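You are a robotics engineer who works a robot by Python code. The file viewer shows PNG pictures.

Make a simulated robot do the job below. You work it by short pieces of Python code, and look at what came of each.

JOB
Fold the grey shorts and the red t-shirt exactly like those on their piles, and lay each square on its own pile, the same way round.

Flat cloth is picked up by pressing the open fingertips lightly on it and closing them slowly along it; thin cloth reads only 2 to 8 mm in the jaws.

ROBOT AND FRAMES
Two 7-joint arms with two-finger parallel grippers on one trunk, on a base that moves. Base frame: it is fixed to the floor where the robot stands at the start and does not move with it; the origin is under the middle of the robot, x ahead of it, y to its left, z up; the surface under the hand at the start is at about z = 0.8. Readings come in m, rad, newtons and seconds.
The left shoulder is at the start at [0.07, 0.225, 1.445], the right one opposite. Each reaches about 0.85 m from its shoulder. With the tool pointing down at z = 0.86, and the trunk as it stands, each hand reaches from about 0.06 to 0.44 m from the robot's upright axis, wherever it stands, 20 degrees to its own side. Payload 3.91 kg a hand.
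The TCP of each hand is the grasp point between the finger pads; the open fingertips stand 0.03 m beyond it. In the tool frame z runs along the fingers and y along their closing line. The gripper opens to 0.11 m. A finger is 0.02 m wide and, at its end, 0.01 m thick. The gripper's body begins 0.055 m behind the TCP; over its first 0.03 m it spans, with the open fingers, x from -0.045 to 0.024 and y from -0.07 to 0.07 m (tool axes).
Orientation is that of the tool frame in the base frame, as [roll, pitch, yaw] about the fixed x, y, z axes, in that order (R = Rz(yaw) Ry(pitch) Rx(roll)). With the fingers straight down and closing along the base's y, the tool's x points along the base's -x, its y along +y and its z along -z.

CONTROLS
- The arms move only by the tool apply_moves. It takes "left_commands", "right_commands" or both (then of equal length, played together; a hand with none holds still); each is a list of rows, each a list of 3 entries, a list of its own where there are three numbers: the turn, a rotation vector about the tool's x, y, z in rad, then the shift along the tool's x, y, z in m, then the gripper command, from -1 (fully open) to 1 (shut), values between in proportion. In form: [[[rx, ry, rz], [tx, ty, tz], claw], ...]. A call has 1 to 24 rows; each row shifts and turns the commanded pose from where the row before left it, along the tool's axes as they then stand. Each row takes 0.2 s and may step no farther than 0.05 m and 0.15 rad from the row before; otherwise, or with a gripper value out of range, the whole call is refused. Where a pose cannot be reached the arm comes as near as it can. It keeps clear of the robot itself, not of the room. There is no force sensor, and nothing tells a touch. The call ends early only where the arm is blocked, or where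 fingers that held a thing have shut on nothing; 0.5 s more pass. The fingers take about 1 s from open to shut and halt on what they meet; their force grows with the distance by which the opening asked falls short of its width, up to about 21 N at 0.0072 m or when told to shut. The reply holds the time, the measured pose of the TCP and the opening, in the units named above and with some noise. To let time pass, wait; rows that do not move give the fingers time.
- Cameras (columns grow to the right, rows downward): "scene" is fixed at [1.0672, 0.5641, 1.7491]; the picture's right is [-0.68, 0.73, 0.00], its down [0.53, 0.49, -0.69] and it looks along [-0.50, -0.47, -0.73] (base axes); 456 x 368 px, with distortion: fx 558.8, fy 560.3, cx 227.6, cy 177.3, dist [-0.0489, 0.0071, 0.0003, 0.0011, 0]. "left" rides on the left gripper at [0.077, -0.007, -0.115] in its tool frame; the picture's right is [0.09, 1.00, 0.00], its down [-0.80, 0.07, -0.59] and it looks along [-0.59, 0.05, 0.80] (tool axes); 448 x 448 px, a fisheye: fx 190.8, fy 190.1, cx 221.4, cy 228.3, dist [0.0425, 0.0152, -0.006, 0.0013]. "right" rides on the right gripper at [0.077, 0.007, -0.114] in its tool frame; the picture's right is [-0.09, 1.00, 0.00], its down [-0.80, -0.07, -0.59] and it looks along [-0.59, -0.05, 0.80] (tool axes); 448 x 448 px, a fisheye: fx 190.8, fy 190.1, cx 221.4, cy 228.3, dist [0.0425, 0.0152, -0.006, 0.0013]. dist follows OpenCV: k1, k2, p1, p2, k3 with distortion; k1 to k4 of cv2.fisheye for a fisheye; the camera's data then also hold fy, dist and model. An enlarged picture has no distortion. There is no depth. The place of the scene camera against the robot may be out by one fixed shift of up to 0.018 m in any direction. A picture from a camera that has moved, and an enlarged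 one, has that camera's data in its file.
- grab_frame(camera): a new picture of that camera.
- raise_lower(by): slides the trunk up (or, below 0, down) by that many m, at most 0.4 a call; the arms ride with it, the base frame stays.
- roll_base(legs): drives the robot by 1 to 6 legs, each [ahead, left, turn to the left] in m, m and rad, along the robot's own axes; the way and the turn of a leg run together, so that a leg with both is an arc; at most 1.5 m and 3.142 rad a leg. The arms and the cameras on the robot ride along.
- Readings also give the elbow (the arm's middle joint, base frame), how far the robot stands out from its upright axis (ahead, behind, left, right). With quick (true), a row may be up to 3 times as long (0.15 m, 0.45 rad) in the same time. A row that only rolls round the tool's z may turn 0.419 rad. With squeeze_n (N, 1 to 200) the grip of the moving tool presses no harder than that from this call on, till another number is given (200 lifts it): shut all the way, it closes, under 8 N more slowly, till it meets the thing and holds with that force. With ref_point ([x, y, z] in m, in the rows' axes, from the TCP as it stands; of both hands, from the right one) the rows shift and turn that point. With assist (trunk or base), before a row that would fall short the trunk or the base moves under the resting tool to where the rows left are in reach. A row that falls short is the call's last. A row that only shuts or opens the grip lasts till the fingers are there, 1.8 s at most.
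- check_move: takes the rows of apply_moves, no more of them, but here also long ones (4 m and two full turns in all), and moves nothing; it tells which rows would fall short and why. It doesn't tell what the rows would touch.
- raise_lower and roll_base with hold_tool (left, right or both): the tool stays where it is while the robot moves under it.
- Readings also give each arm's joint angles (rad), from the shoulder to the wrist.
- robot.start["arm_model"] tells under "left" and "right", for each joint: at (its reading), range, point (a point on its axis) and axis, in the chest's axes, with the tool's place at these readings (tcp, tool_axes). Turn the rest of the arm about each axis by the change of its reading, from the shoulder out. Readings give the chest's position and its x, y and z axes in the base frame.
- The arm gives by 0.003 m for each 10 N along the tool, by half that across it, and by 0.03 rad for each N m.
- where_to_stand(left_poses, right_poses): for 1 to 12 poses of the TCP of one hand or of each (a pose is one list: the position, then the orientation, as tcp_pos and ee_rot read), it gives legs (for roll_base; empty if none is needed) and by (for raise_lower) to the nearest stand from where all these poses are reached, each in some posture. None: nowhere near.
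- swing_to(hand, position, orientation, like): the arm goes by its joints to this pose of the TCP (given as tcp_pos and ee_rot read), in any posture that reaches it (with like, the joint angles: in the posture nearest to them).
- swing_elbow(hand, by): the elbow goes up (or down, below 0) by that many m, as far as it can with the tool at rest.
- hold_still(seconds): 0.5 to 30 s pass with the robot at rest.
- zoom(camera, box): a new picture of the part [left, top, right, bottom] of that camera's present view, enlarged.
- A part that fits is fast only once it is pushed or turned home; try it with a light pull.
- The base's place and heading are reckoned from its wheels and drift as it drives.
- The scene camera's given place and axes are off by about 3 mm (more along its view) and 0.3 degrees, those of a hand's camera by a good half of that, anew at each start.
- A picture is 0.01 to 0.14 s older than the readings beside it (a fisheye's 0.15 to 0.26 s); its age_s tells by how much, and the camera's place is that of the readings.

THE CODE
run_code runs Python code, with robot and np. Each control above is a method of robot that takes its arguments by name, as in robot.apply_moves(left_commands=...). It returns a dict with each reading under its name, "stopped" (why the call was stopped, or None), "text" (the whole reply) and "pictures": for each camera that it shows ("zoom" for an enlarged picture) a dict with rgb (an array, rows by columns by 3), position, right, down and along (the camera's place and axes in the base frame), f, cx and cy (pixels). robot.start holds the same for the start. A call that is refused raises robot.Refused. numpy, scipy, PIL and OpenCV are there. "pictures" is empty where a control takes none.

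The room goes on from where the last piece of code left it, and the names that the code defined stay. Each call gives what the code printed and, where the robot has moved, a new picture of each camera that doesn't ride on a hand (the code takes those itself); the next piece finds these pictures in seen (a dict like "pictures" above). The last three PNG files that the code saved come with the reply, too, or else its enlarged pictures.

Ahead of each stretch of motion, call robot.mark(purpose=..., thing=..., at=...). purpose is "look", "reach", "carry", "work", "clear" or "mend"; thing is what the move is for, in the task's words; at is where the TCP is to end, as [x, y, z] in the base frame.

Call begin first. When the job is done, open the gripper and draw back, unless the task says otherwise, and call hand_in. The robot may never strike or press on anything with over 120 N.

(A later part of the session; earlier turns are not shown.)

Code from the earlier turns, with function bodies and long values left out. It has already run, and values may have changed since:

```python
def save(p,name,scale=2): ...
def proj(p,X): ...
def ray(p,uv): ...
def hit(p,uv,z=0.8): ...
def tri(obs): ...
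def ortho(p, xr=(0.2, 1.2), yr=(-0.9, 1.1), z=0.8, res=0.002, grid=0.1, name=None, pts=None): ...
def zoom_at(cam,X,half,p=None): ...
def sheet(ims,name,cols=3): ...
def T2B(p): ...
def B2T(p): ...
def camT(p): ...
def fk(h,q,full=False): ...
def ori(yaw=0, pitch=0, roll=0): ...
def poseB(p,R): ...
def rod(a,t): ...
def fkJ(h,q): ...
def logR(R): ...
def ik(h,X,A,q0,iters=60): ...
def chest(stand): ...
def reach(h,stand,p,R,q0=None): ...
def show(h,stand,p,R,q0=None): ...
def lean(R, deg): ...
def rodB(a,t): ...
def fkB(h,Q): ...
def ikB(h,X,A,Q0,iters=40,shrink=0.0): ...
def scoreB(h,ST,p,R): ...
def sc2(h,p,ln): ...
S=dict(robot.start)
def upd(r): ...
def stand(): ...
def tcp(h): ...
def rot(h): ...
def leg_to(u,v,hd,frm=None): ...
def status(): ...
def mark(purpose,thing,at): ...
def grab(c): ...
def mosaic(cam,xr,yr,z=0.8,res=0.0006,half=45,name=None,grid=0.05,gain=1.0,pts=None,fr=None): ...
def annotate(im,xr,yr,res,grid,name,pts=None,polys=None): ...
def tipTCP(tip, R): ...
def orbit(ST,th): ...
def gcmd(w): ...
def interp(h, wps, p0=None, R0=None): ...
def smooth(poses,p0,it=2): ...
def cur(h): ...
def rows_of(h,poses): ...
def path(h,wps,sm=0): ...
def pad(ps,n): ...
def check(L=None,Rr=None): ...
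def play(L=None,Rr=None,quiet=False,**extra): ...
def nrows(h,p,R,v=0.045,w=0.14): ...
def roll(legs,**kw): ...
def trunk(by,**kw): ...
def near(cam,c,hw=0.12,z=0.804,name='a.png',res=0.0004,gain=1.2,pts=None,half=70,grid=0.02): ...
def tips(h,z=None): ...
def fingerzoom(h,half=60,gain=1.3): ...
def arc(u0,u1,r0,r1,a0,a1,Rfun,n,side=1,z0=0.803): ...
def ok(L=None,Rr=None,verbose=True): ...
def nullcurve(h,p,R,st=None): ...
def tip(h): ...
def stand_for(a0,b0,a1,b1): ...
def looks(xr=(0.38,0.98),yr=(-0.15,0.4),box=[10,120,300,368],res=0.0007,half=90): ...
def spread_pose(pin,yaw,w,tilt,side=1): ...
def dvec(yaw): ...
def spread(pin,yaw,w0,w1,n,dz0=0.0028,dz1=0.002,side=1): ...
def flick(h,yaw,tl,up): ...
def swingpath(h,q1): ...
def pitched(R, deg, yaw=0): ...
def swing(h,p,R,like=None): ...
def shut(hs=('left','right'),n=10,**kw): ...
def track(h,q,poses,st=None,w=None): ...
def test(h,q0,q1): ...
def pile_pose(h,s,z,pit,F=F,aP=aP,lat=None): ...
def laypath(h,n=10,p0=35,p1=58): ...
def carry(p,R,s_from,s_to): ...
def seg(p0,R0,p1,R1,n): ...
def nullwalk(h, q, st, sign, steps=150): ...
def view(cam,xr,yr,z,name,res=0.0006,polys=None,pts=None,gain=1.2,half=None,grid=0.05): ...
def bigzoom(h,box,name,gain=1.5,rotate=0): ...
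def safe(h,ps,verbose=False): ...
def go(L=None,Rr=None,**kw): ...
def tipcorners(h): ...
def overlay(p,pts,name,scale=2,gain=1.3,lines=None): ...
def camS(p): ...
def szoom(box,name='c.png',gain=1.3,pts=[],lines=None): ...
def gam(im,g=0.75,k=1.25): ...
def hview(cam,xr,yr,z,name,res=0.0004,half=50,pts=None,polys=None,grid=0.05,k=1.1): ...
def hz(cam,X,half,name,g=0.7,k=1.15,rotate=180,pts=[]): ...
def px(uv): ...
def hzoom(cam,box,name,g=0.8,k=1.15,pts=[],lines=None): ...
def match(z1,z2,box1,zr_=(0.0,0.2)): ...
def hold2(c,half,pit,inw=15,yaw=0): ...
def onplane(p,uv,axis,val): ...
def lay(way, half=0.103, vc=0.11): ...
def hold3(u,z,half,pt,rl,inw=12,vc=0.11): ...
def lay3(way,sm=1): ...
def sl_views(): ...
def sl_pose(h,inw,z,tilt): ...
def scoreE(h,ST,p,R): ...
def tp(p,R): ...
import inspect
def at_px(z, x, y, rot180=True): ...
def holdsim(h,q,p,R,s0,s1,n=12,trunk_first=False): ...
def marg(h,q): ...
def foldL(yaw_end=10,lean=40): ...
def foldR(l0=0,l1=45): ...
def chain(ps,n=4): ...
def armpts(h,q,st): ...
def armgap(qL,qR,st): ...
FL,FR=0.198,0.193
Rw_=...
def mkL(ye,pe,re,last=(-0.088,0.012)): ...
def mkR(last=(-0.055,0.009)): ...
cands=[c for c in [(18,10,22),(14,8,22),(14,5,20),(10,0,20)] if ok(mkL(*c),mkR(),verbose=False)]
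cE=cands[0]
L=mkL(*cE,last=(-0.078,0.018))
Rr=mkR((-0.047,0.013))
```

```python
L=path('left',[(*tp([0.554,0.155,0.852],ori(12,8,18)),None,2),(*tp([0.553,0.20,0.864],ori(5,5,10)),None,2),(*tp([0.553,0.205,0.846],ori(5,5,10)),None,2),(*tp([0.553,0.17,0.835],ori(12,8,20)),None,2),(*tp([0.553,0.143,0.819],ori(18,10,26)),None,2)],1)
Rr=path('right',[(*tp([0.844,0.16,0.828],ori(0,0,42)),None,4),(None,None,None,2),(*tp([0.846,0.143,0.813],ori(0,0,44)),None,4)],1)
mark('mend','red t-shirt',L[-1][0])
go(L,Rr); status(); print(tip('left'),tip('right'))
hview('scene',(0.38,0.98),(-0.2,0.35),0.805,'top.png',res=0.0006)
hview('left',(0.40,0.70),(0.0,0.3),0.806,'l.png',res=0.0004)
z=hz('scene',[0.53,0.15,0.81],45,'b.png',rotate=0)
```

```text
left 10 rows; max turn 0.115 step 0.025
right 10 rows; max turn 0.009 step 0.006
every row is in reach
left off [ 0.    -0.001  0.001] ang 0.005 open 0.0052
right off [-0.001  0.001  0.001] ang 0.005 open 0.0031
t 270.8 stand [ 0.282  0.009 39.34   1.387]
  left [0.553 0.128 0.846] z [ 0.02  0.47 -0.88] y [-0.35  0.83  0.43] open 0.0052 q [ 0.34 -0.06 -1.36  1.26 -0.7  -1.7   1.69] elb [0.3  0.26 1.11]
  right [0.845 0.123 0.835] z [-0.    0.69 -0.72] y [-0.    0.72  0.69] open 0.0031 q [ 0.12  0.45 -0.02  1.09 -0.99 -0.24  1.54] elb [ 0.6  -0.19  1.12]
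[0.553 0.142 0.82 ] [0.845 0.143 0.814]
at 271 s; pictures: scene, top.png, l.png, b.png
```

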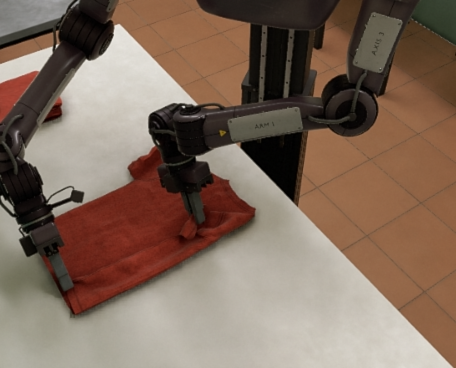

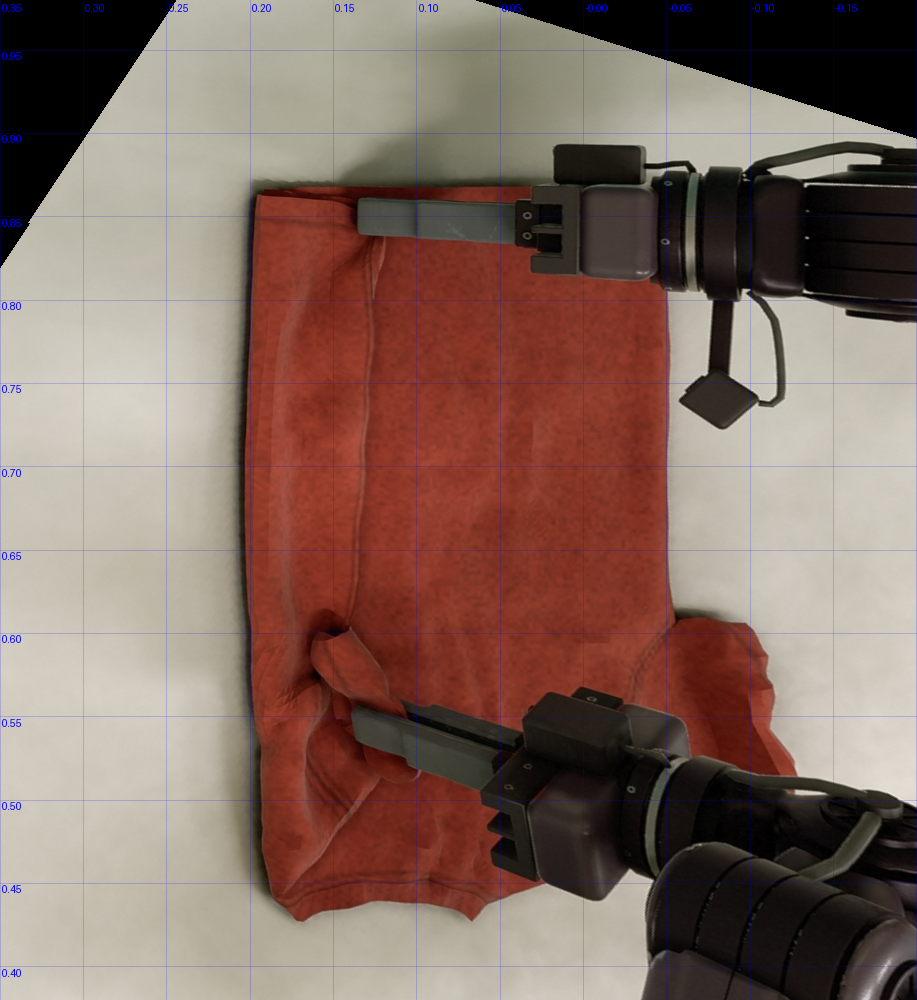

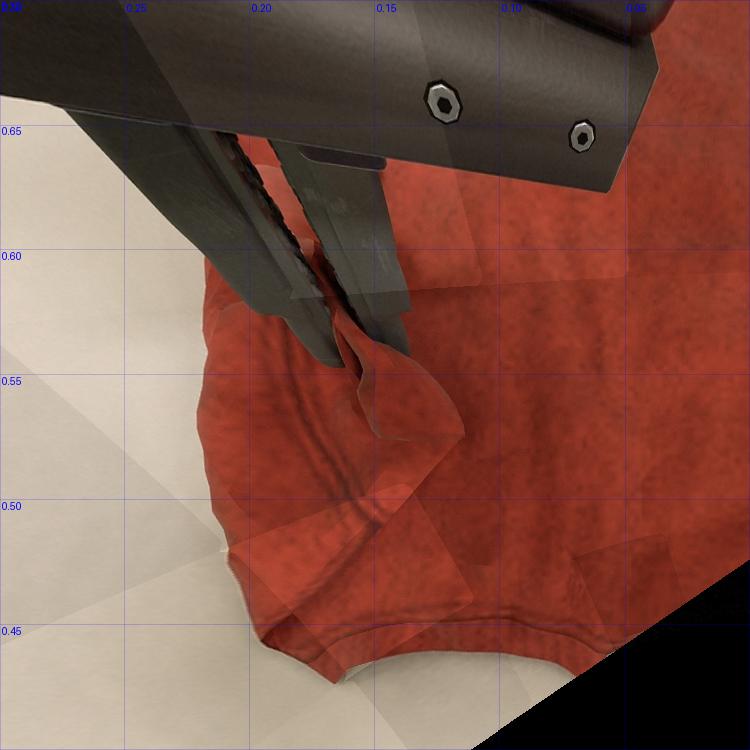

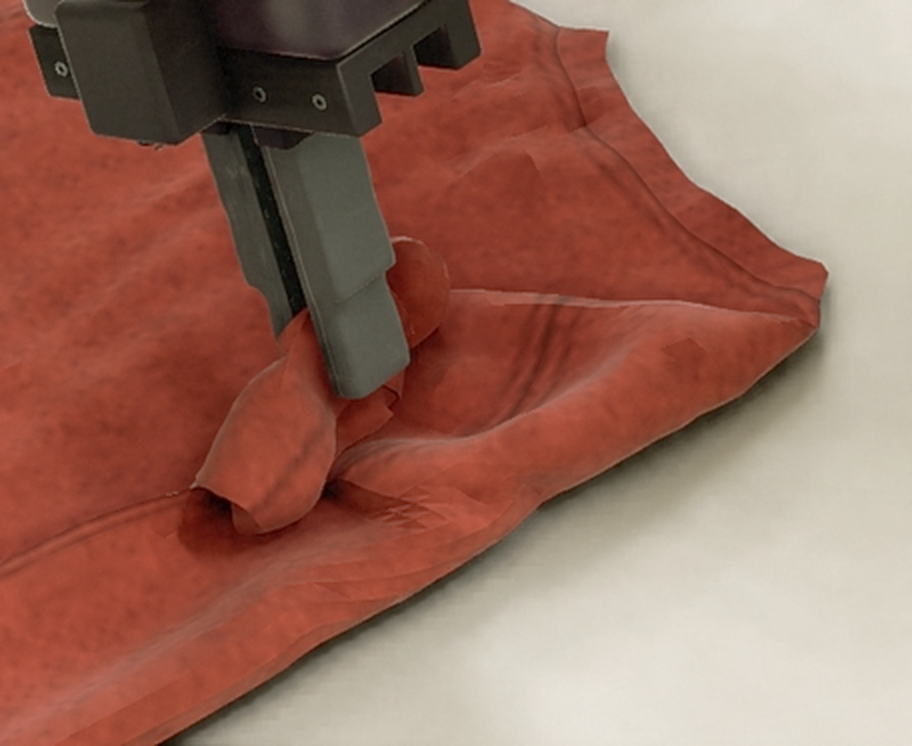

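```python
RLe=ori(18,10,26); RRe=ori(0,0,44)
L=path('left',[(*tp([0.553,0.134,0.816],RLe),None,2),(*tp([0.553,0.132,0.819],RLe),gcmd(0.026),3),(None,None,None,2),(*tp([0.555,0.122,0.84],ori(18,8,22)),None,2),(*tp([0.55,0.13,0.885],ori(20,4,8)),None,3)],0)
Rr=path('right',[(*tp([0.846,0.141,0.8125],RRe),None,2),(*tp([0.846,0.138,0.8165],RRe),gcmd(0.018),3),(None,None,None,2),(*tp([0.846,0.108,0.826],RRe),None,2),(*tp([0.84,0.08,0.875],ori(0,0,25)),None,3)],0)
mark('clear','red t-shirt',L[-1][0])
go(L,Rr); status(); print(tip('left'),tip('right'))
hview('scene',(0.38,0.98),(-0.2,0.35),0.805,'top.png',res=0.0006)
z=hz('left',[0.55,0.13,0.81],60,'a.png')
z=hz('scene',[0.55,0.14,0.81],40,'b.png',rotate=0)
```

```text
left 12 rows; max turn 0.084 step 0.017
right 12 rows; max turn 0.111 step 0.019
every row is in reach
left off [ 0.    -0.001  0.001] ang 0.007 open 0.0263
right off [-0.001 -0.     0.001] ang 0.006 open 0.0182
t 273.7 stand [ 0.282  0.009 39.34   1.387]
  left [0.55  0.124 0.915] z [ 0.02  0.16 -0.99] y [-0.34  0.93  0.14] open 0.0263 q [ 0.04 -0.04 -0.9   1.62 -0.92 -1.77  1.47] elb [0.23 0.22 1.09]
  right [0.839 0.067 0.903] z [ 0.    0.42 -0.91] y [0.   0.91 0.42] open 0.0182 q [ 0.06  0.6   0.    1.47 -1.24 -0.59  1.96] elb [ 0.61 -0.23  1.14]
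[0.55  0.129 0.886] [0.839 0.08  0.876]
at 274 s; pictures: scene, top.png, a.png, b.png
```

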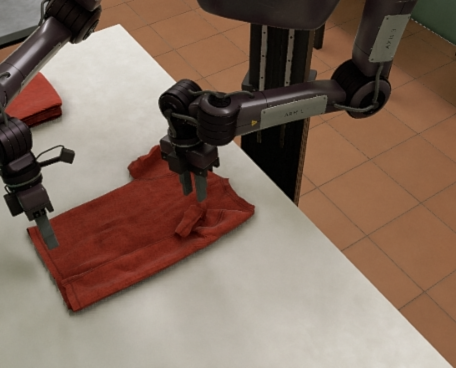

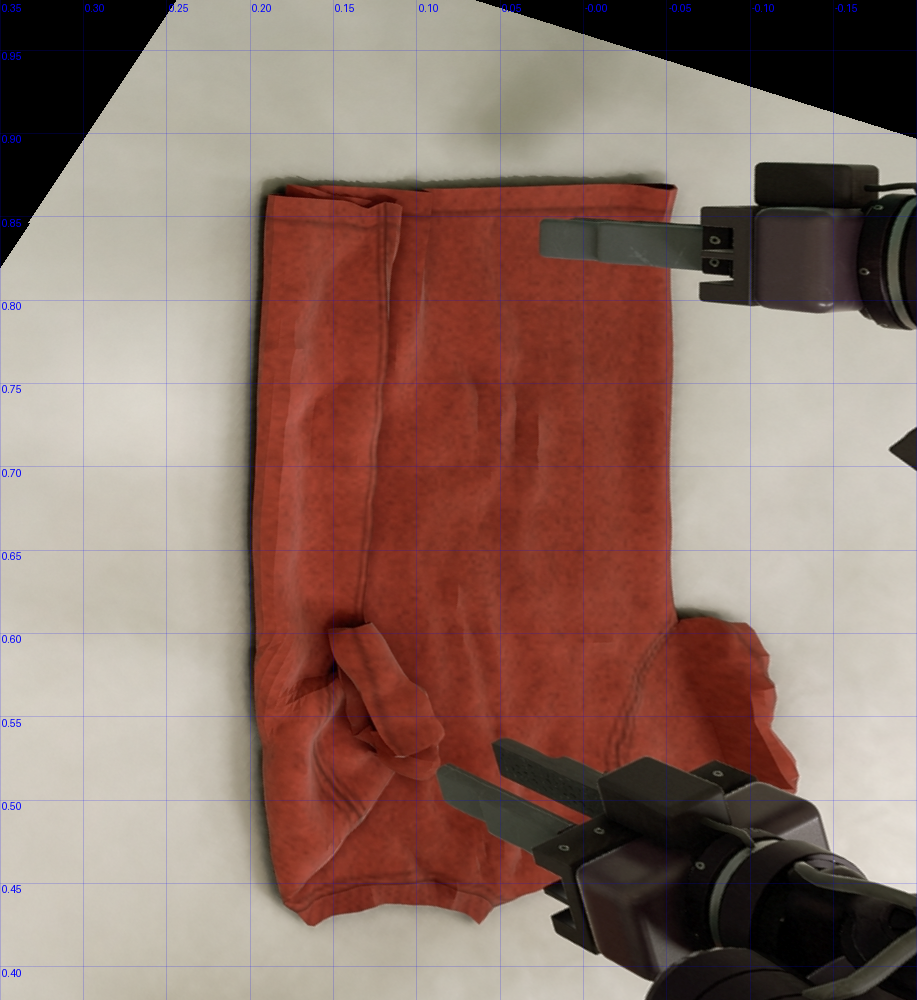

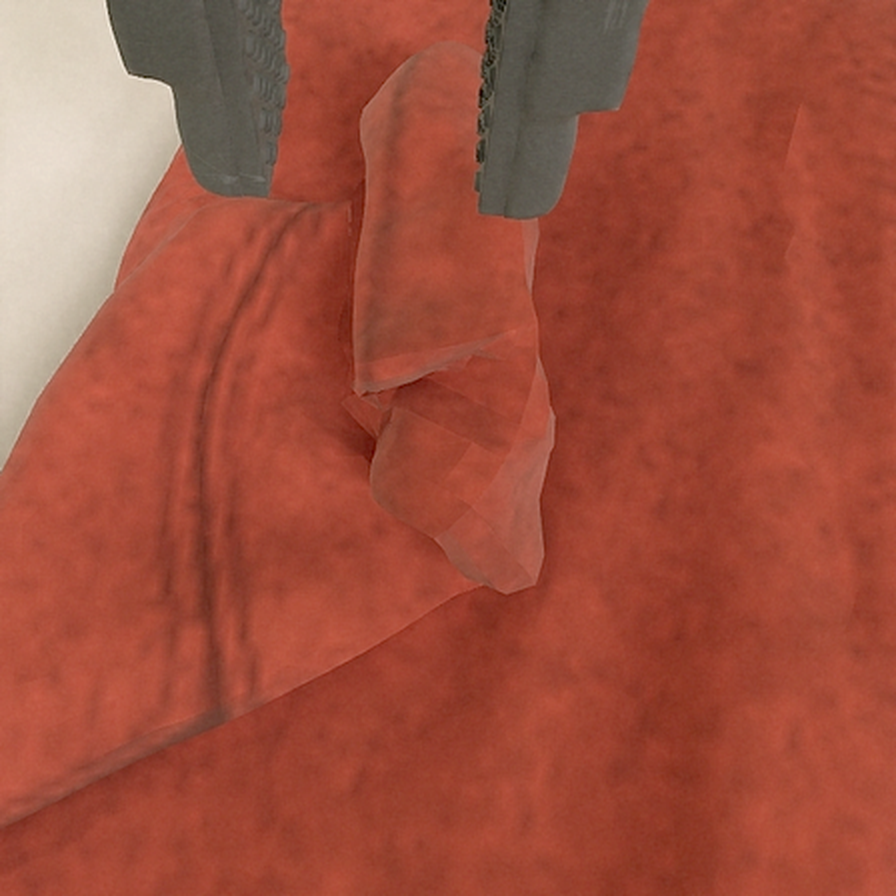

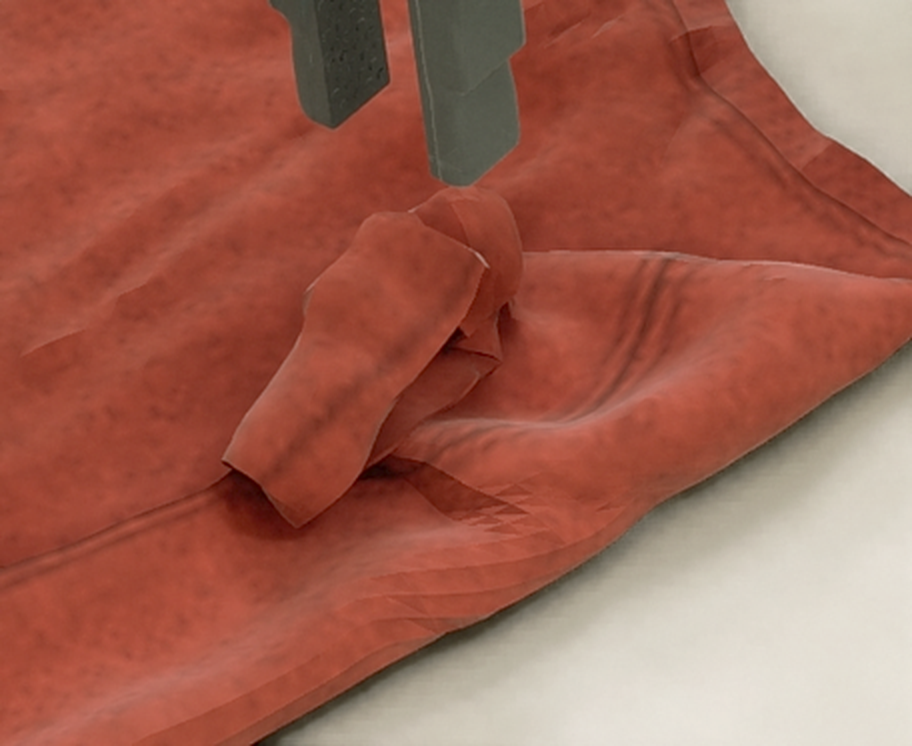

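```python
za=hz('left',[0.55,0.13,0.81],60,'a.png'); zb=hz('scene',[0.55,0.14,0.81],40,'b.png',rotate=0)
def T2(a,b): 
    r=tri([(za,at_px(za,*a)),(zb,at_px(zb,*b,rot180=False))]) if len(inspect.signature(tri).parameters)==1 else tri(za,at_px(za,*a),zb,at_px(zb,*b,rot180=False))
    return r
for nm,a,b in [('flap corner',(357,392),(487,265)),('far corner',(365,112),(298,525)),('seam top',(220,718),(668,256)),('roll near end',(535,585),(470,188))]:
    print(nm,T2(a,b))
hview('right',(0.42,0.70),(0.0,0.28),0.815,'r.png',res=0.0004)
```

```text
flap corner (array([0.537, 0.134, 0.834]), array([0.001, 0.001]))
far corner (array([0.602, 0.164, 0.816]), array([0.005, 0.005]))
seam top (array([0.49 , 0.139, 0.811]), array([0.002, 0.002]))
roll near end (array([0.523, 0.1  , 0.82 ]), array([0.001, 0.001]))
at 274 s; pictures: a.png, b.png, r.png
```

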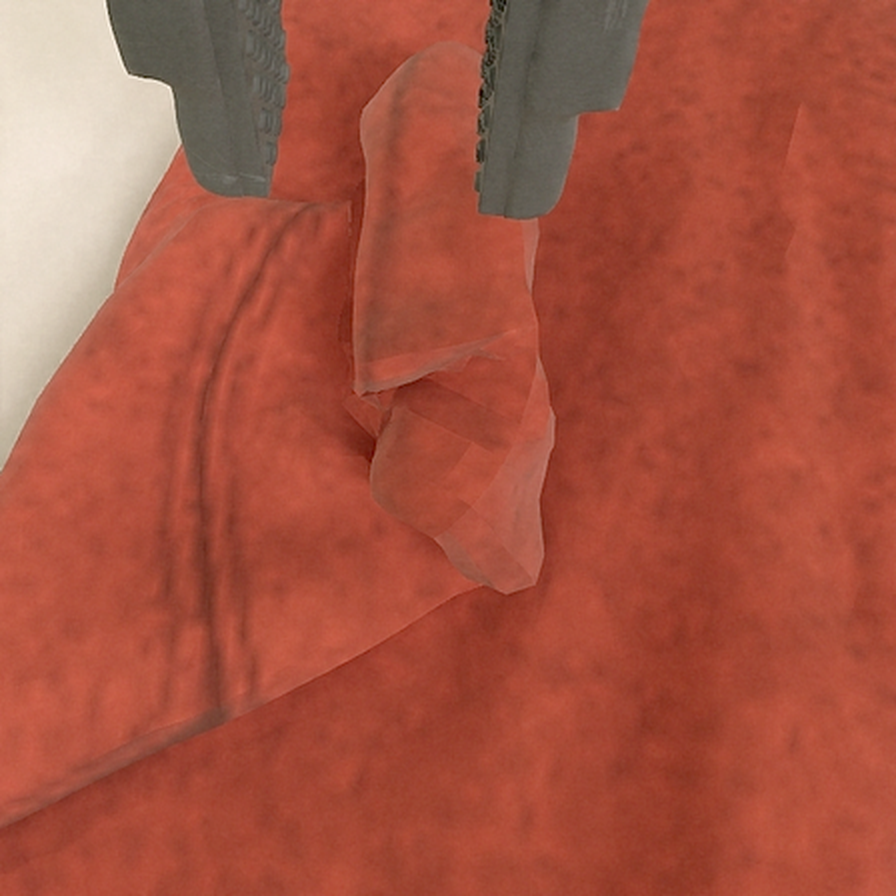

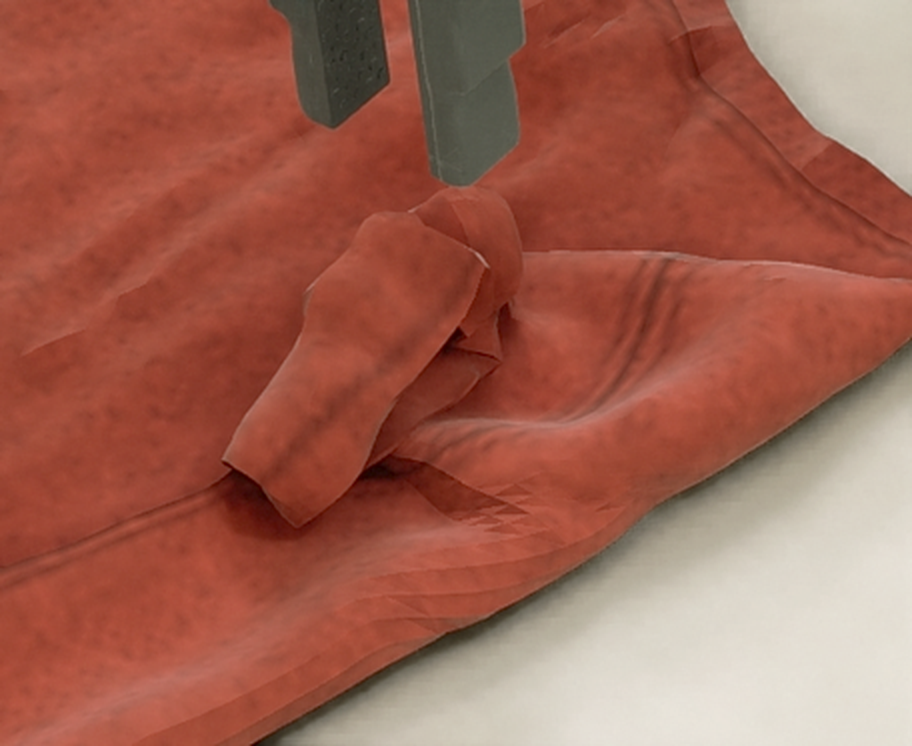

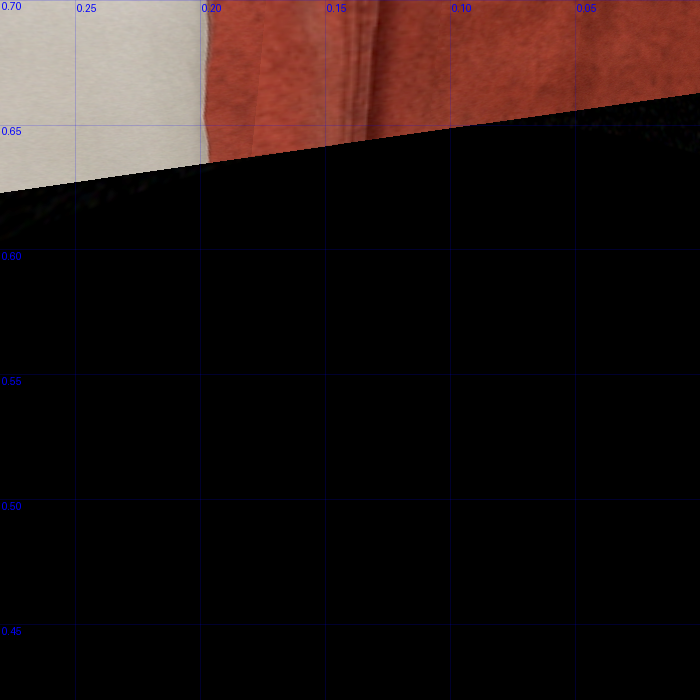

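```python
pin=np.array([0.533,0.163,0.8045]); yw=27
p0,R0=spread_pose(pin,yw,0.012,np.degrees(np.arcsin(0.003/0.012)),1)
L=path('left',[(p0+[0,0,0.04],R0,gcmd(0.012),4),(p0+[0,0,0.012],R0,None,2),(p0,R0,None,2)])
sp=spread(pin,yw,0.012,0.09,10,0.003,0.004,1)
print(ok(L+sp,None))
mark('work','red t-shirt',L[-1][0])
go(L); status(); print(tip('left'))
z=hz('left',[0.545,0.135,0.81],55,'a.png')
```

```text
left 19 rows; max turn 0.103 step 0.015
every row is in reach
True
left 8 rows; max turn 0.103 step 0.015
every row is in reach
left off [ 0.    -0.001  0.002] ang 0.003 open 0.012
t 275.7 stand [ 0.282  0.009 39.34   1.387]
  left [0.532 0.164 0.837] z [ 0.12 -0.22 -0.97] y [-0.44  0.86 -0.25] open 0.012 q [-0.08  0.11 -0.62  1.57 -0.87 -1.21  1.27] elb [0.18 0.24 1.09]
  right [0.839 0.067 0.903] z [ 0.    0.42 -0.91] y [0.   0.91 0.42] open 0.0182 q [ 0.06  0.6   0.    1.47 -1.24 -0.58  1.95] elb [ 0.61 -0.23  1.14]
[0.536 0.157 0.808]
at 276 s; pictures: scene, a.png
```

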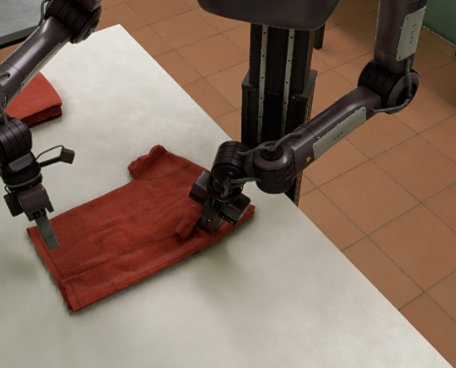

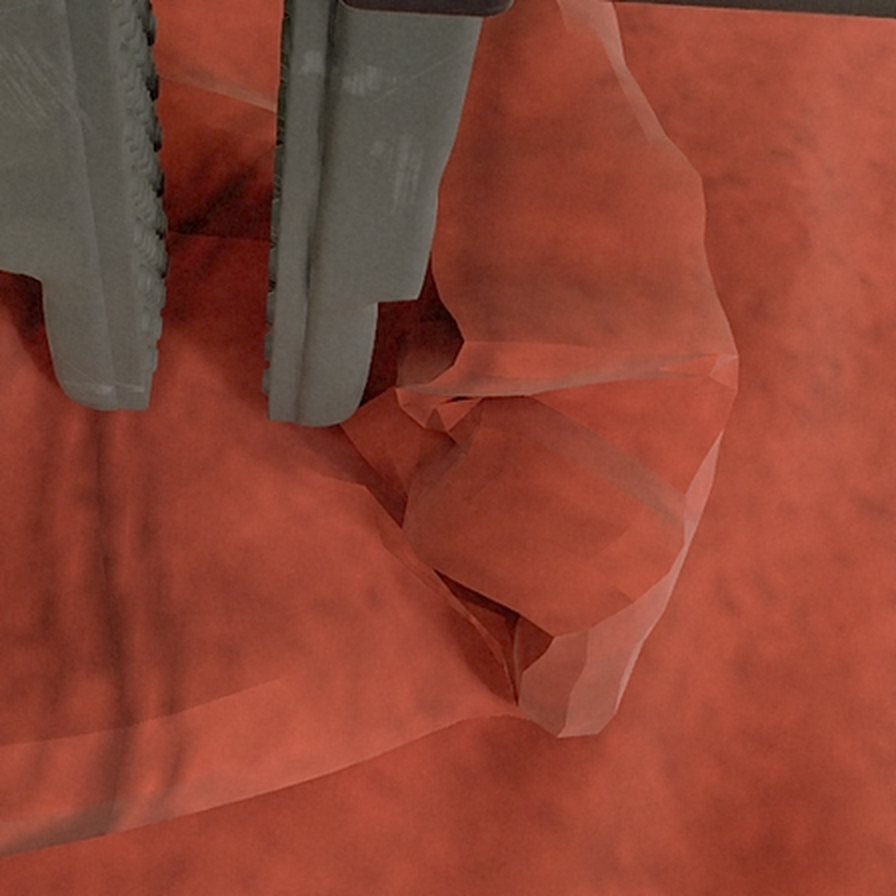

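```python
go(sp); status(); print(tip('left'))
z=hz('left',[0.555,0.105,0.81],75,'a.png')
z=hz('scene',[0.55,0.11,0.81],45,'b.png',rotate=0)
```

```text
left 11 rows; max turn 0.095 step 0.007
every row is in reach
left off [ 0.    -0.     0.001] ang 0.002 open 0.0897
t 278.6 stand [ 0.282  0.009 39.34   1.387]
  left [0.553 0.124 0.837] z [ 0.02 -0.04 -1.  ] y [-0.45  0.89 -0.04] open 0.0897 q [ 0.06  0.04 -0.9   1.45 -0.66 -1.4   1.34] elb [0.22 0.24 1.09]
  right [0.839 0.067 0.903] z [ 0.    0.42 -0.91] y [0.   0.91 0.42] open 0.0182 q [ 0.06  0.6   0.    1.47 -1.24 -0.58  1.96] elb [ 0.61 -0.23  1.14]
[0.554 0.123 0.807]
at 279 s; pictures: scene, a.png, b.png
```

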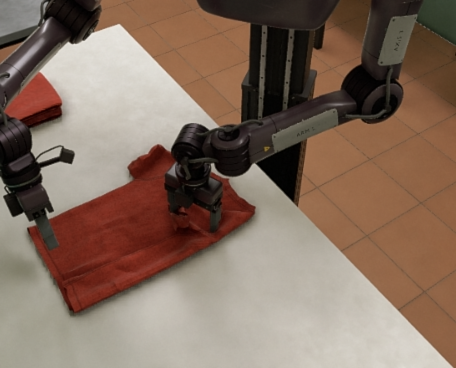

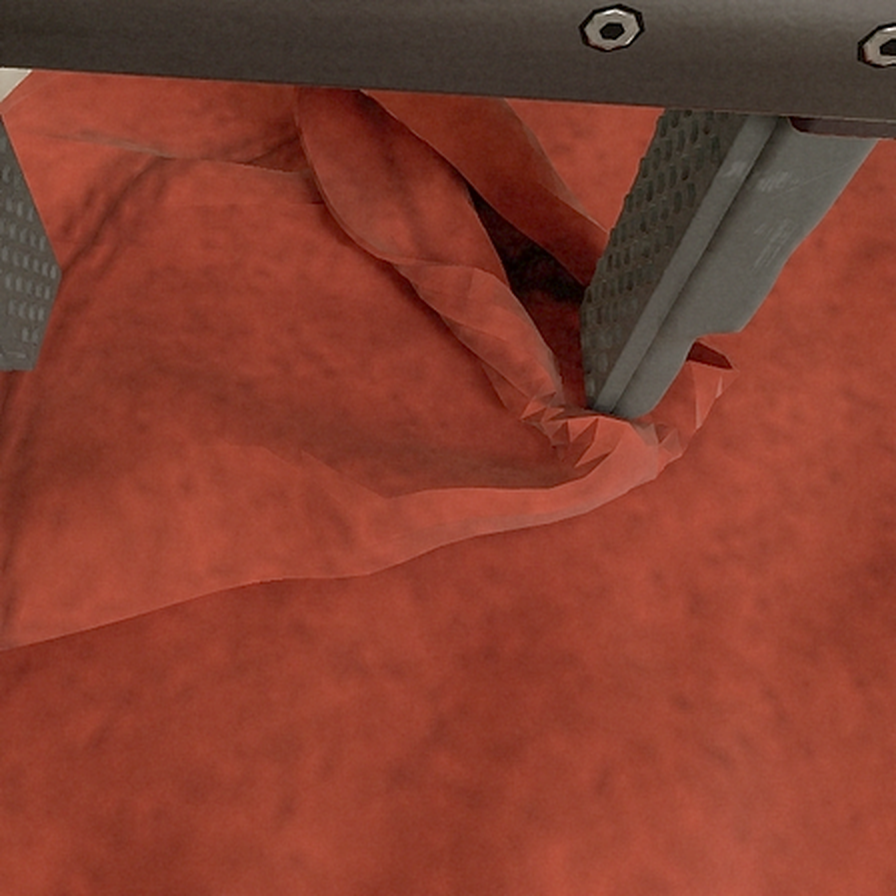

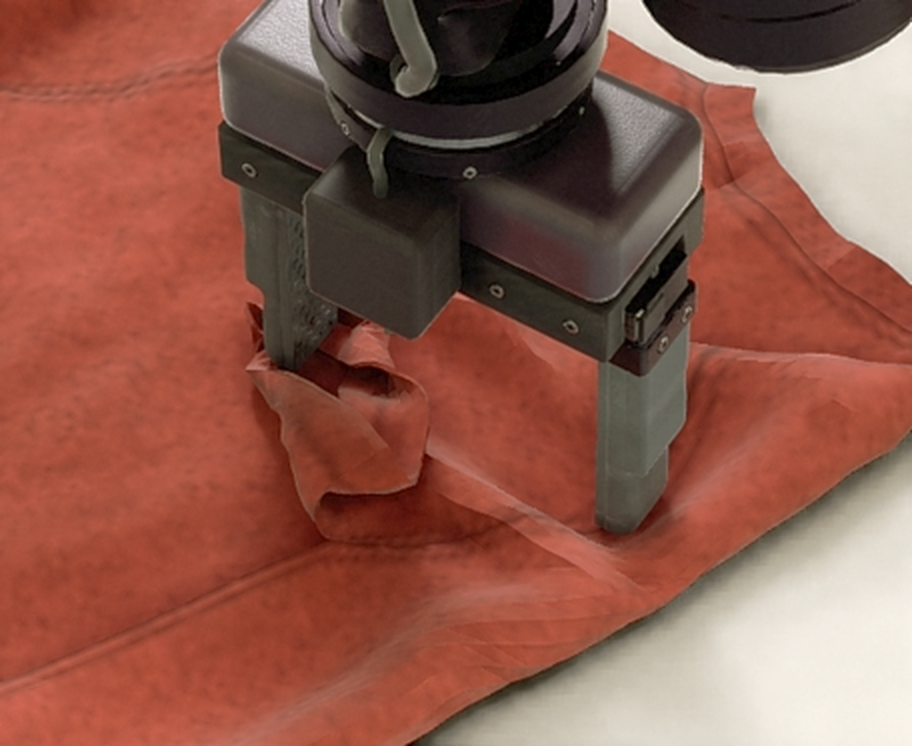

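```python
sp2=spread(pin,yw,0.09,0.109,3,0.004,0.008,1)
pE,RE,gE=sp2[-1]; nn=-ori(yw)[:,1]
L=sp2+interp('left',[(pE+[0,0,0.008]+nn*0.002,ori(yw,0,-6),gE,1),(pE+[0,0,0.03]+nn*0.01,ori(yw,0,-4),gE,2),(pE+[0,0,0.08]+nn*0.005,ori(yw,0,0),gE,2)],pE,RE)
L=[(p,R,gE if i>=len(sp2) else g) for i,(p,R,g) in enumerate(L)]
go(L); status(); print(tip('left'))
za=hz('left',[0.555,0.105,0.81],55,'a.png')
zb=hz('scene',[0.55,0.11,0.81],40,'b.png',rotate=0)
hview('left',(0.40,0.70),(-0.05,0.25),0.808,'l.png',res=0.0004)
```

```text
left 9 rows; max turn 0.035 step 0.025
every row is in reach
left off [ 0.    -0.001  0.   ] ang 0.002 open 0.1087
t 281.4 stand [ 0.282  0.009 39.34   1.387]
  left [0.559 0.111 0.918] z [-0.  0. -1.] y [-0.45  0.89  0.  ] open 0.1087 q [-0.04 -0.08 -0.8   1.65 -0.71 -1.71  1.29] elb [0.22 0.2  1.09]
  right [0.84  0.067 0.903] z [ 0.    0.42 -0.91] y [0.   0.91 0.42] open 0.0182 q [ 0.06  0.6   0.    1.47 -1.24 -0.58  1.96] elb [ 0.61 -0.23  1.14]
[0.559 0.111 0.889]
at 281 s; pictures: scene, a.png, b.png, l.png
```

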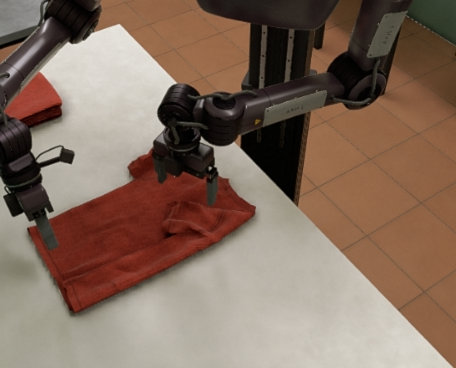

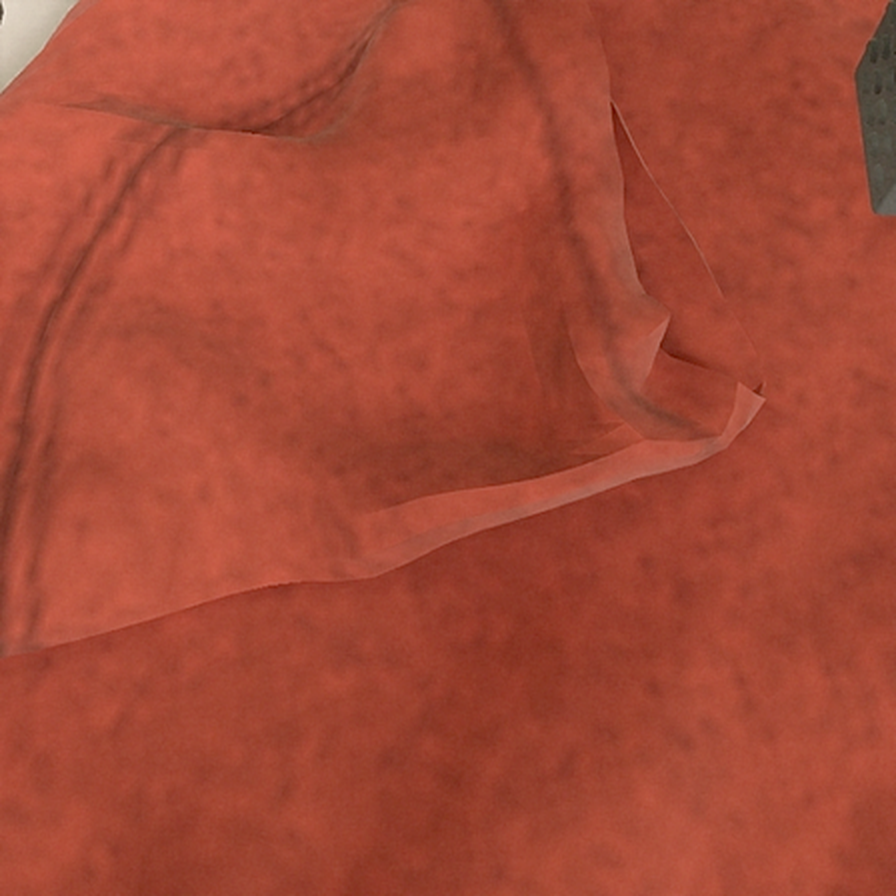

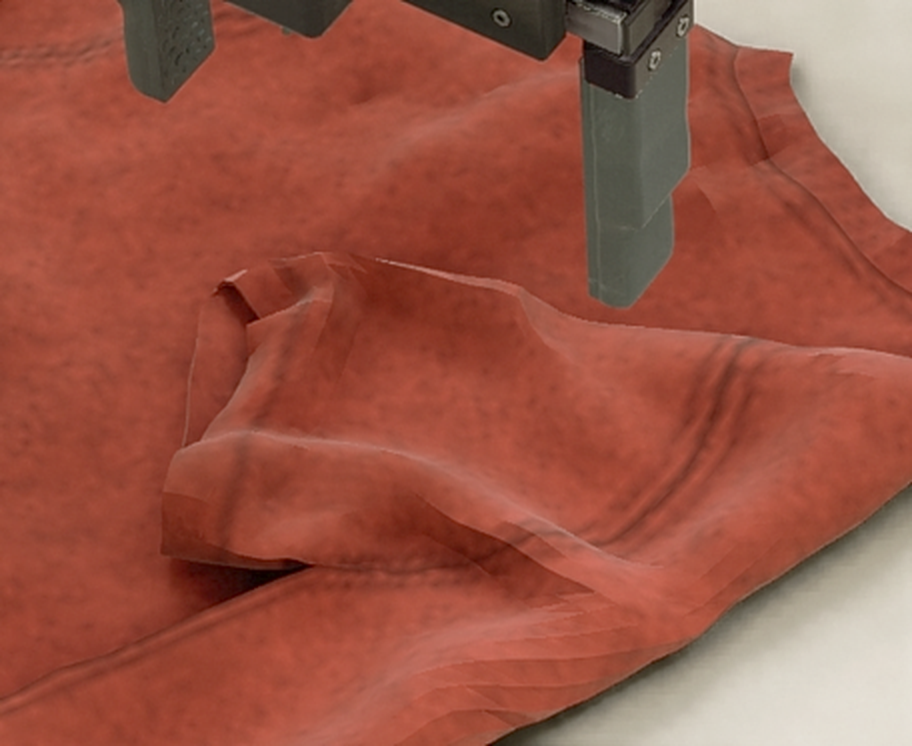

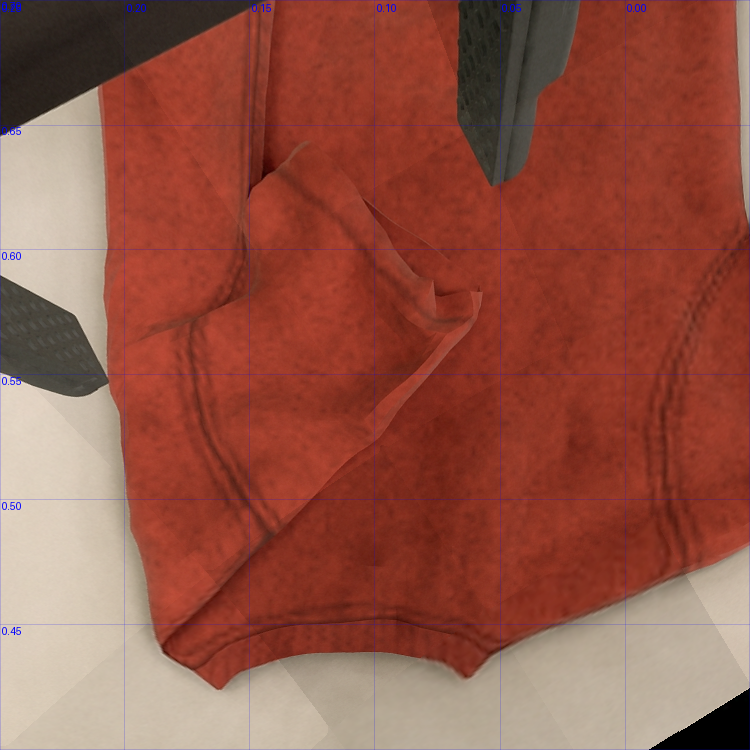

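```python
for nm,a,b in [('corner',(765,398),(213,292)),('upper layer tip',(668,318),(247,323)),('seam top',(20,648),(735,340)),('lip start',(365,572),(520,292)),('lip bend',(720,450),(325,254))]:
    print(nm,T2(a,b))
hview('scene',(0.40,0.70),(-0.05,0.25),0.808,'top.png',res=0.0004)
```

```text
corner (array([0.584, 0.057, 0.809]), array([0.001, 0.001]))
upper layer tip (array([0.585, 0.076, 0.817]), array([0.002, 0.002]))
seam top (array([0.49 , 0.138, 0.81 ]), array([0.001, 0.001]))
lip start (array([0.525, 0.099, 0.812]), array([0.001, 0.001]))
lip bend (array([0.564, 0.064, 0.82 ]), array([0.005, 0.005]))
at 281 s; pictures: top.png
```

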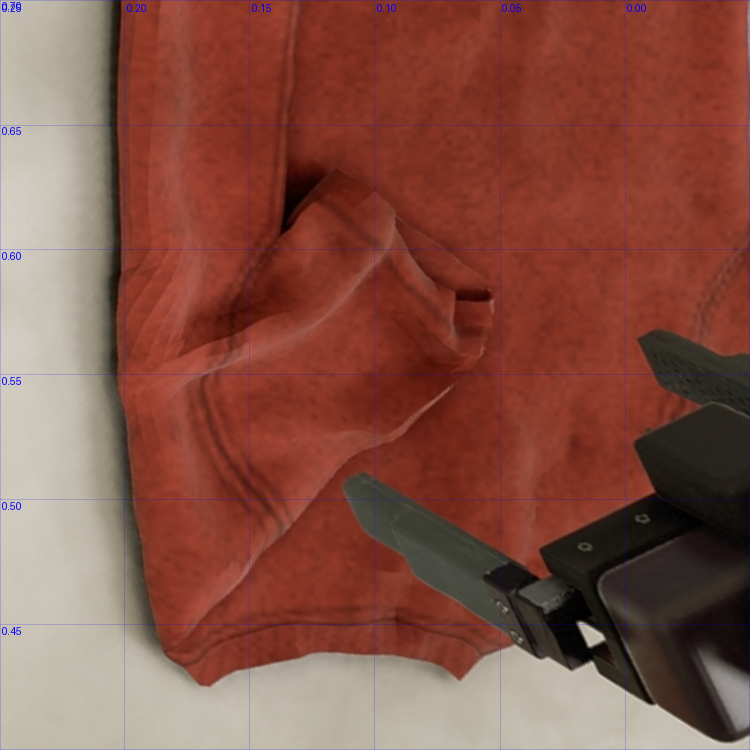

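```python
cl=np.array([0.557,0.069]); Rl=ori(-41); 
L=path('left',[(*tp([*cl,0.85],ori(-25)),gcmd(0.04),5),(*tp([*cl,0.825],Rl),gcmd(0.028),3),(*tp([*cl,0.8075],Rl),None,3)])
pE=L[-1][0]
L2=interp('left',[(*tp([0.54,0.061,0.812],ori(-49)),None,3),(*tp([0.522,0.056,0.81],ori(-57)),None,3)],pE,Rl)
print(ok(L+L2))
mark('reach','red t-shirt',pE)
go(L); status(); print(tip('left'))
za=hz('left',[*cl,0.81],55,'a.png')
```

```text
left 17 rows; max turn 0.182 step 0.012
every row is in reach
True
left 11 rows; max turn 0.182 step 0.012
every row is in reach
Traceback (most recent call last):
  File "code123", line 7, in <module>
    go(L); status(); print(tip('left'))
    ~~^^^
  File "code58", line 10, in go
    return play(L,Rr,**kw)
  File "code15", line 44, in play
    r=upd(robot.apply_moves(**kw,**extra))
          ~~~~~~~~~~~~~~~~~^^^^^^^^^^^^^^
Refused: row 1 steps farther than a row can; nothing moved
at 281 s; pictures: scene
```

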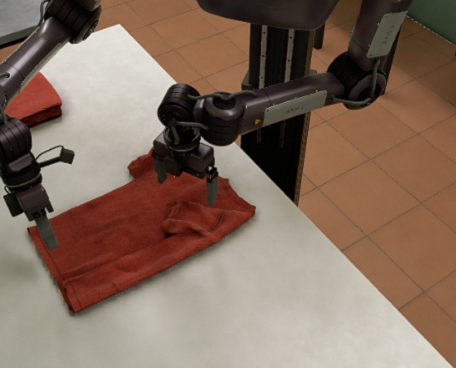

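```python
L=path('left',[(*tp([*cl,0.845],ori(-31)),gcmd(0.036),7),(*tp([*cl,0.825],Rl),gcmd(0.028),2),(*tp([*cl,0.8075],Rl),None,3)])
go(L); status(); print(tip('left'))
za=hz('left',[*cl,0.81],55,'a.png')
```

```text
left 12 rows; max turn 0.145 step 0.010
every row is in reach
left off [-0.  0.  0.] ang 0.008 open 0.0278
t 284.7 stand [ 0.282  0.009 39.34   1.387]
  left [0.557 0.069 0.838] z [ 0.    0.01 -1.  ] y [0.66 0.75 0.01] open 0.0278 q [ 0.27 -0.07 -1.15  1.26 -1.02 -1.33  0.74] elb [0.29 0.25 1.1 ]
  right [0.839 0.067 0.903] z [ 0.    0.42 -0.91] y [0.   0.91 0.42] open 0.0182 q [ 0.06  0.6   0.    1.47 -1.24 -0.58  1.96] elb [ 0.61 -0.23  1.14]
[0.557 0.069 0.808]
at 285 s; pictures: scene, a.png
```

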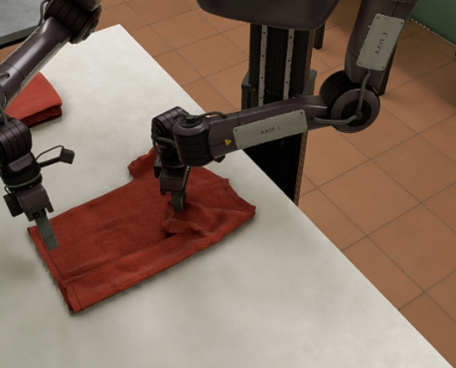

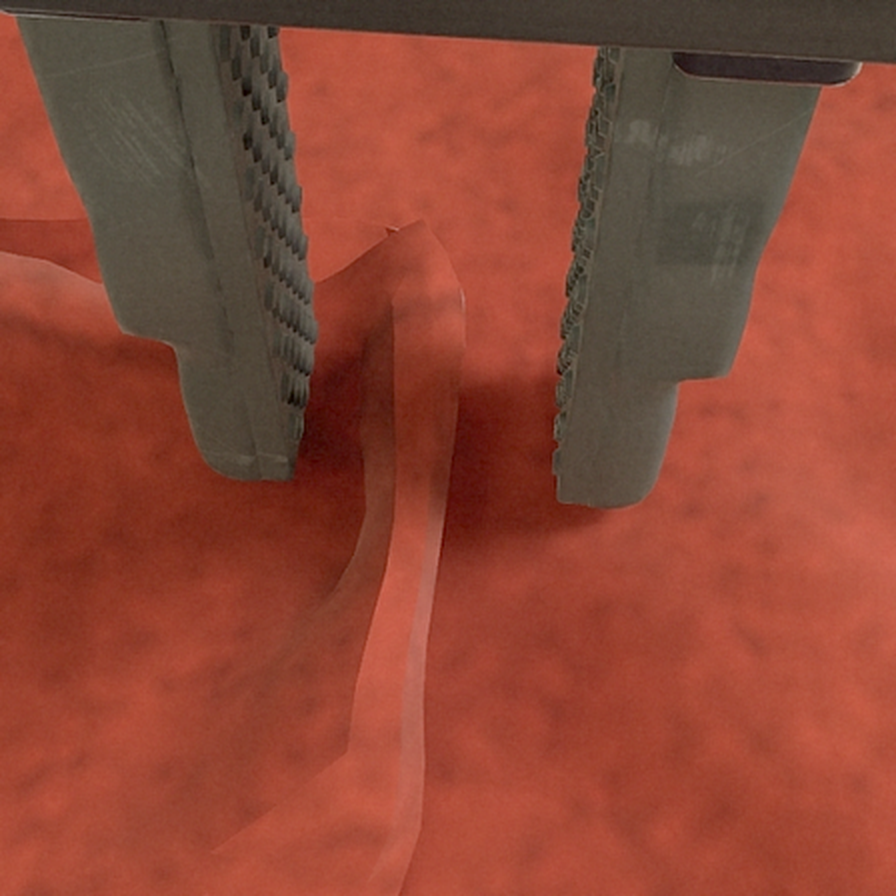

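```python
L=path('left',[(None,None,1.0,4),(None,None,1.0,2)])
go(L); print(S['left_opening'])
if S['left_opening']>0.0008:
    L=path('left',[(*tp([0.541,0.061,0.813],ori(-48,0,10)),None,3),(*tp([0.526,0.057,0.811],ori(-55,0,20)),None,3)])
    mark('work','red t-shirt',L[-1][0])
    print(ok(L)); go(L); status()
hview('scene',(0.40,0.70),(-0.05,0.25),0.808,'top.png',res=0.0004)
hview('left',(0.40,0.70),(-0.05,0.25),0.808,'l.png',res=0.0004)
```

```text
left 6 rows; max turn 0.000 step 0.000
every row is in reach
left off [-0.    -0.     0.001] ang 0.006 open 0.0023
0.0023
left 6 rows; max turn 0.071 step 0.008
every row is in reach
True
left 6 rows; max turn 0.071 step 0.008
every row is in reach
left off [-0.  0.  0.] ang 0.001 open 0.0023
t 288.9 stand [ 0.282  0.009 39.34   1.387]
  left [0.517 0.051 0.84 ] z [ 0.28  0.2  -0.94] y [0.77 0.54 0.34] open 0.0023 q [ 0.5   0.03 -1.76  1.49 -0.71 -1.36  0.82] elb [0.31 0.31 1.12]
  right [0.84  0.067 0.903] z [ 0.    0.42 -0.91] y [0.   0.91 0.42] open 0.0182 q [ 0.06  0.6   0.    1.47 -1.24 -0.58  1.96] elb [ 0.61 -0.23  1.14]
at 289 s; pictures: scene, top.png, l.png
```

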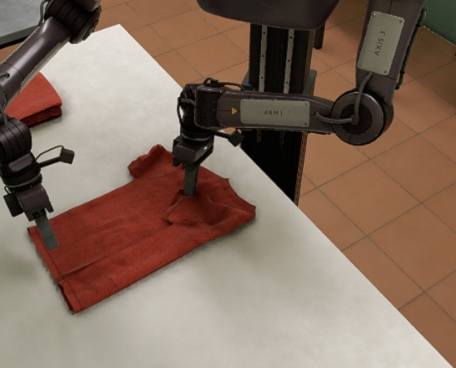

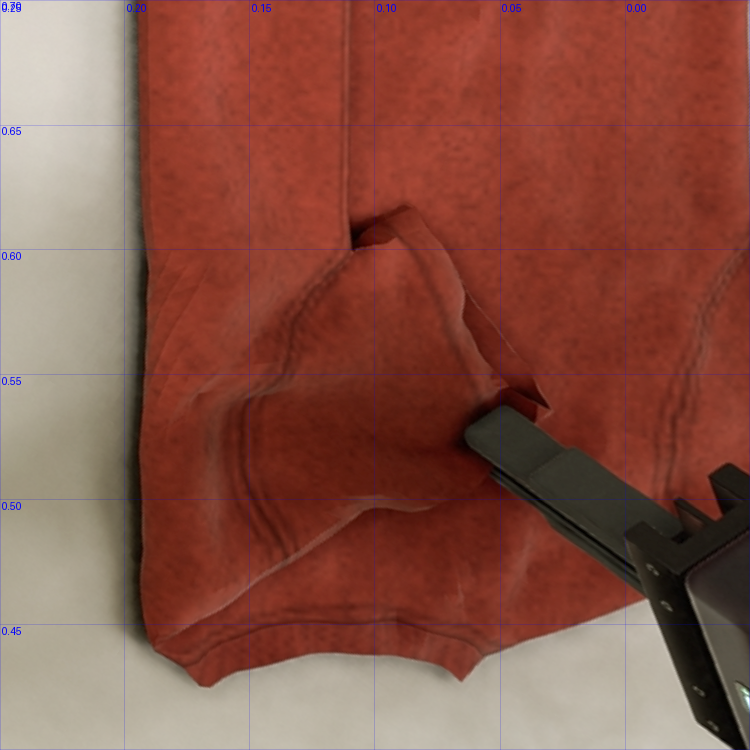

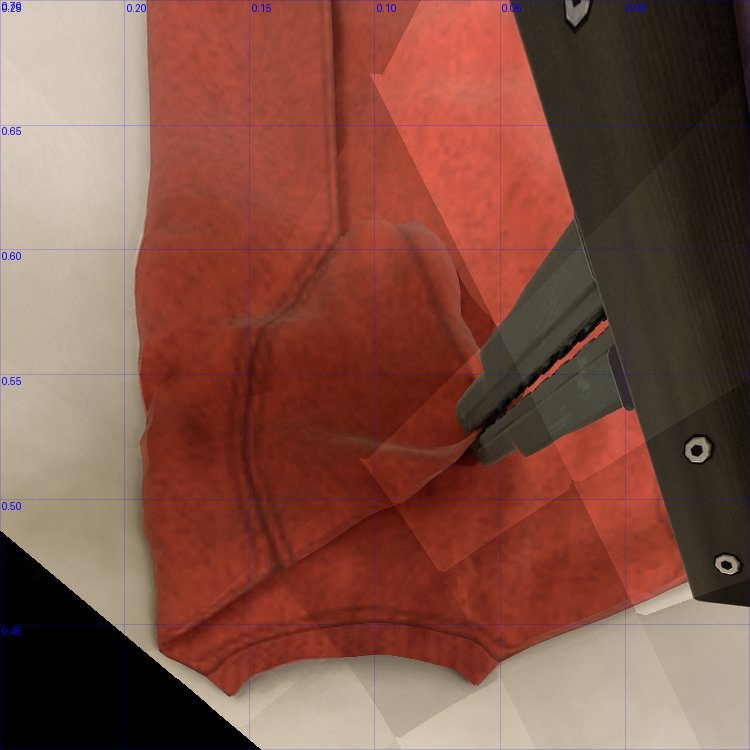

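```python
s2=np.array([0.278,0.207,-39,stand()[3]])
tR=tp([0.55,-0.075,0.89],ori(15)); tL=tp([0.78,0.04,0.90],ori(-10))
pR0,RR0=carry(*tR,s2,stand()); pL0,RL0=carry(*tL,s2,stand()); print(pR0,pL0)
Rl2=ori(-55,0,20)
L0=path('left',[(*tp([0.525,0.056,0.8135],Rl2),gcmd(0.018),3),(None,None,None,1),(*tp([0.518,0.051,0.84],Rl2),None,2)])
mark('clear','red t-shirt',L0[-1][0])
go(L0)
def yawof(R): return np.degrees(np.arctan2(-R[0,1],R[1,1]))
print(yawof(RR0),yawof(RL0))
# ready poses: turned only as far as a flowing move allows
L=path('left',[(*tp([0.53,0.10,0.90],ori(-40,0,10)),gcmd(0.034),3),(pL0,RL0,gcmd(0.034),14)],1)
Rr=path('right',[(*tp([0.82,0.07,0.895],ori(10,0,18)),gcmd(0.03),3),(pR0,RR0,gcmd(0.042),14)],1)
print(ok(L,Rr)); safe('left',L,True); safe('right',Rr,True)
oL=track('left',S['left_joint angles'],L); oR=track('right',S['right_joint angles'],Rr)
print([round(float(armgap(a[0],b[0],stand())),2) for a,b in zip(oL,oR)])
```

```text
[0.613 0.219 0.92 ] [0.547 0.467 0.93 ]
left 6 rows; max turn 0.000 step 0.014
every row is in reach
left off [-0.  0.  0.] ang 0.003 open 0.0185
93.34039656040014 68.34039656040014
left 17 rows; max turn 0.135 step 0.027
right 17 rows; max turn 0.106 step 0.019
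every row is in reach
True
left elbow vmax 0.29 zmin 9.00 q [ 0.18 -0.05  0.02  1.5  -0.38 -1.7   0.88] err 0.000
right elbow vmax -0.05 zmin 1.15 q [ 0.9   0.38 -1.39  1.53 -1.44 -0.61  1.69] err 0.000
[0.29, 0.29, 0.29, 0.29, 0.28, 0.27, 0.26, 0.25, 0.24, 0.24, 0.23, 0.23, 0.23, 0.24, 0.24, 0.24, 0.24]
at 291 s; pictures: scene
```

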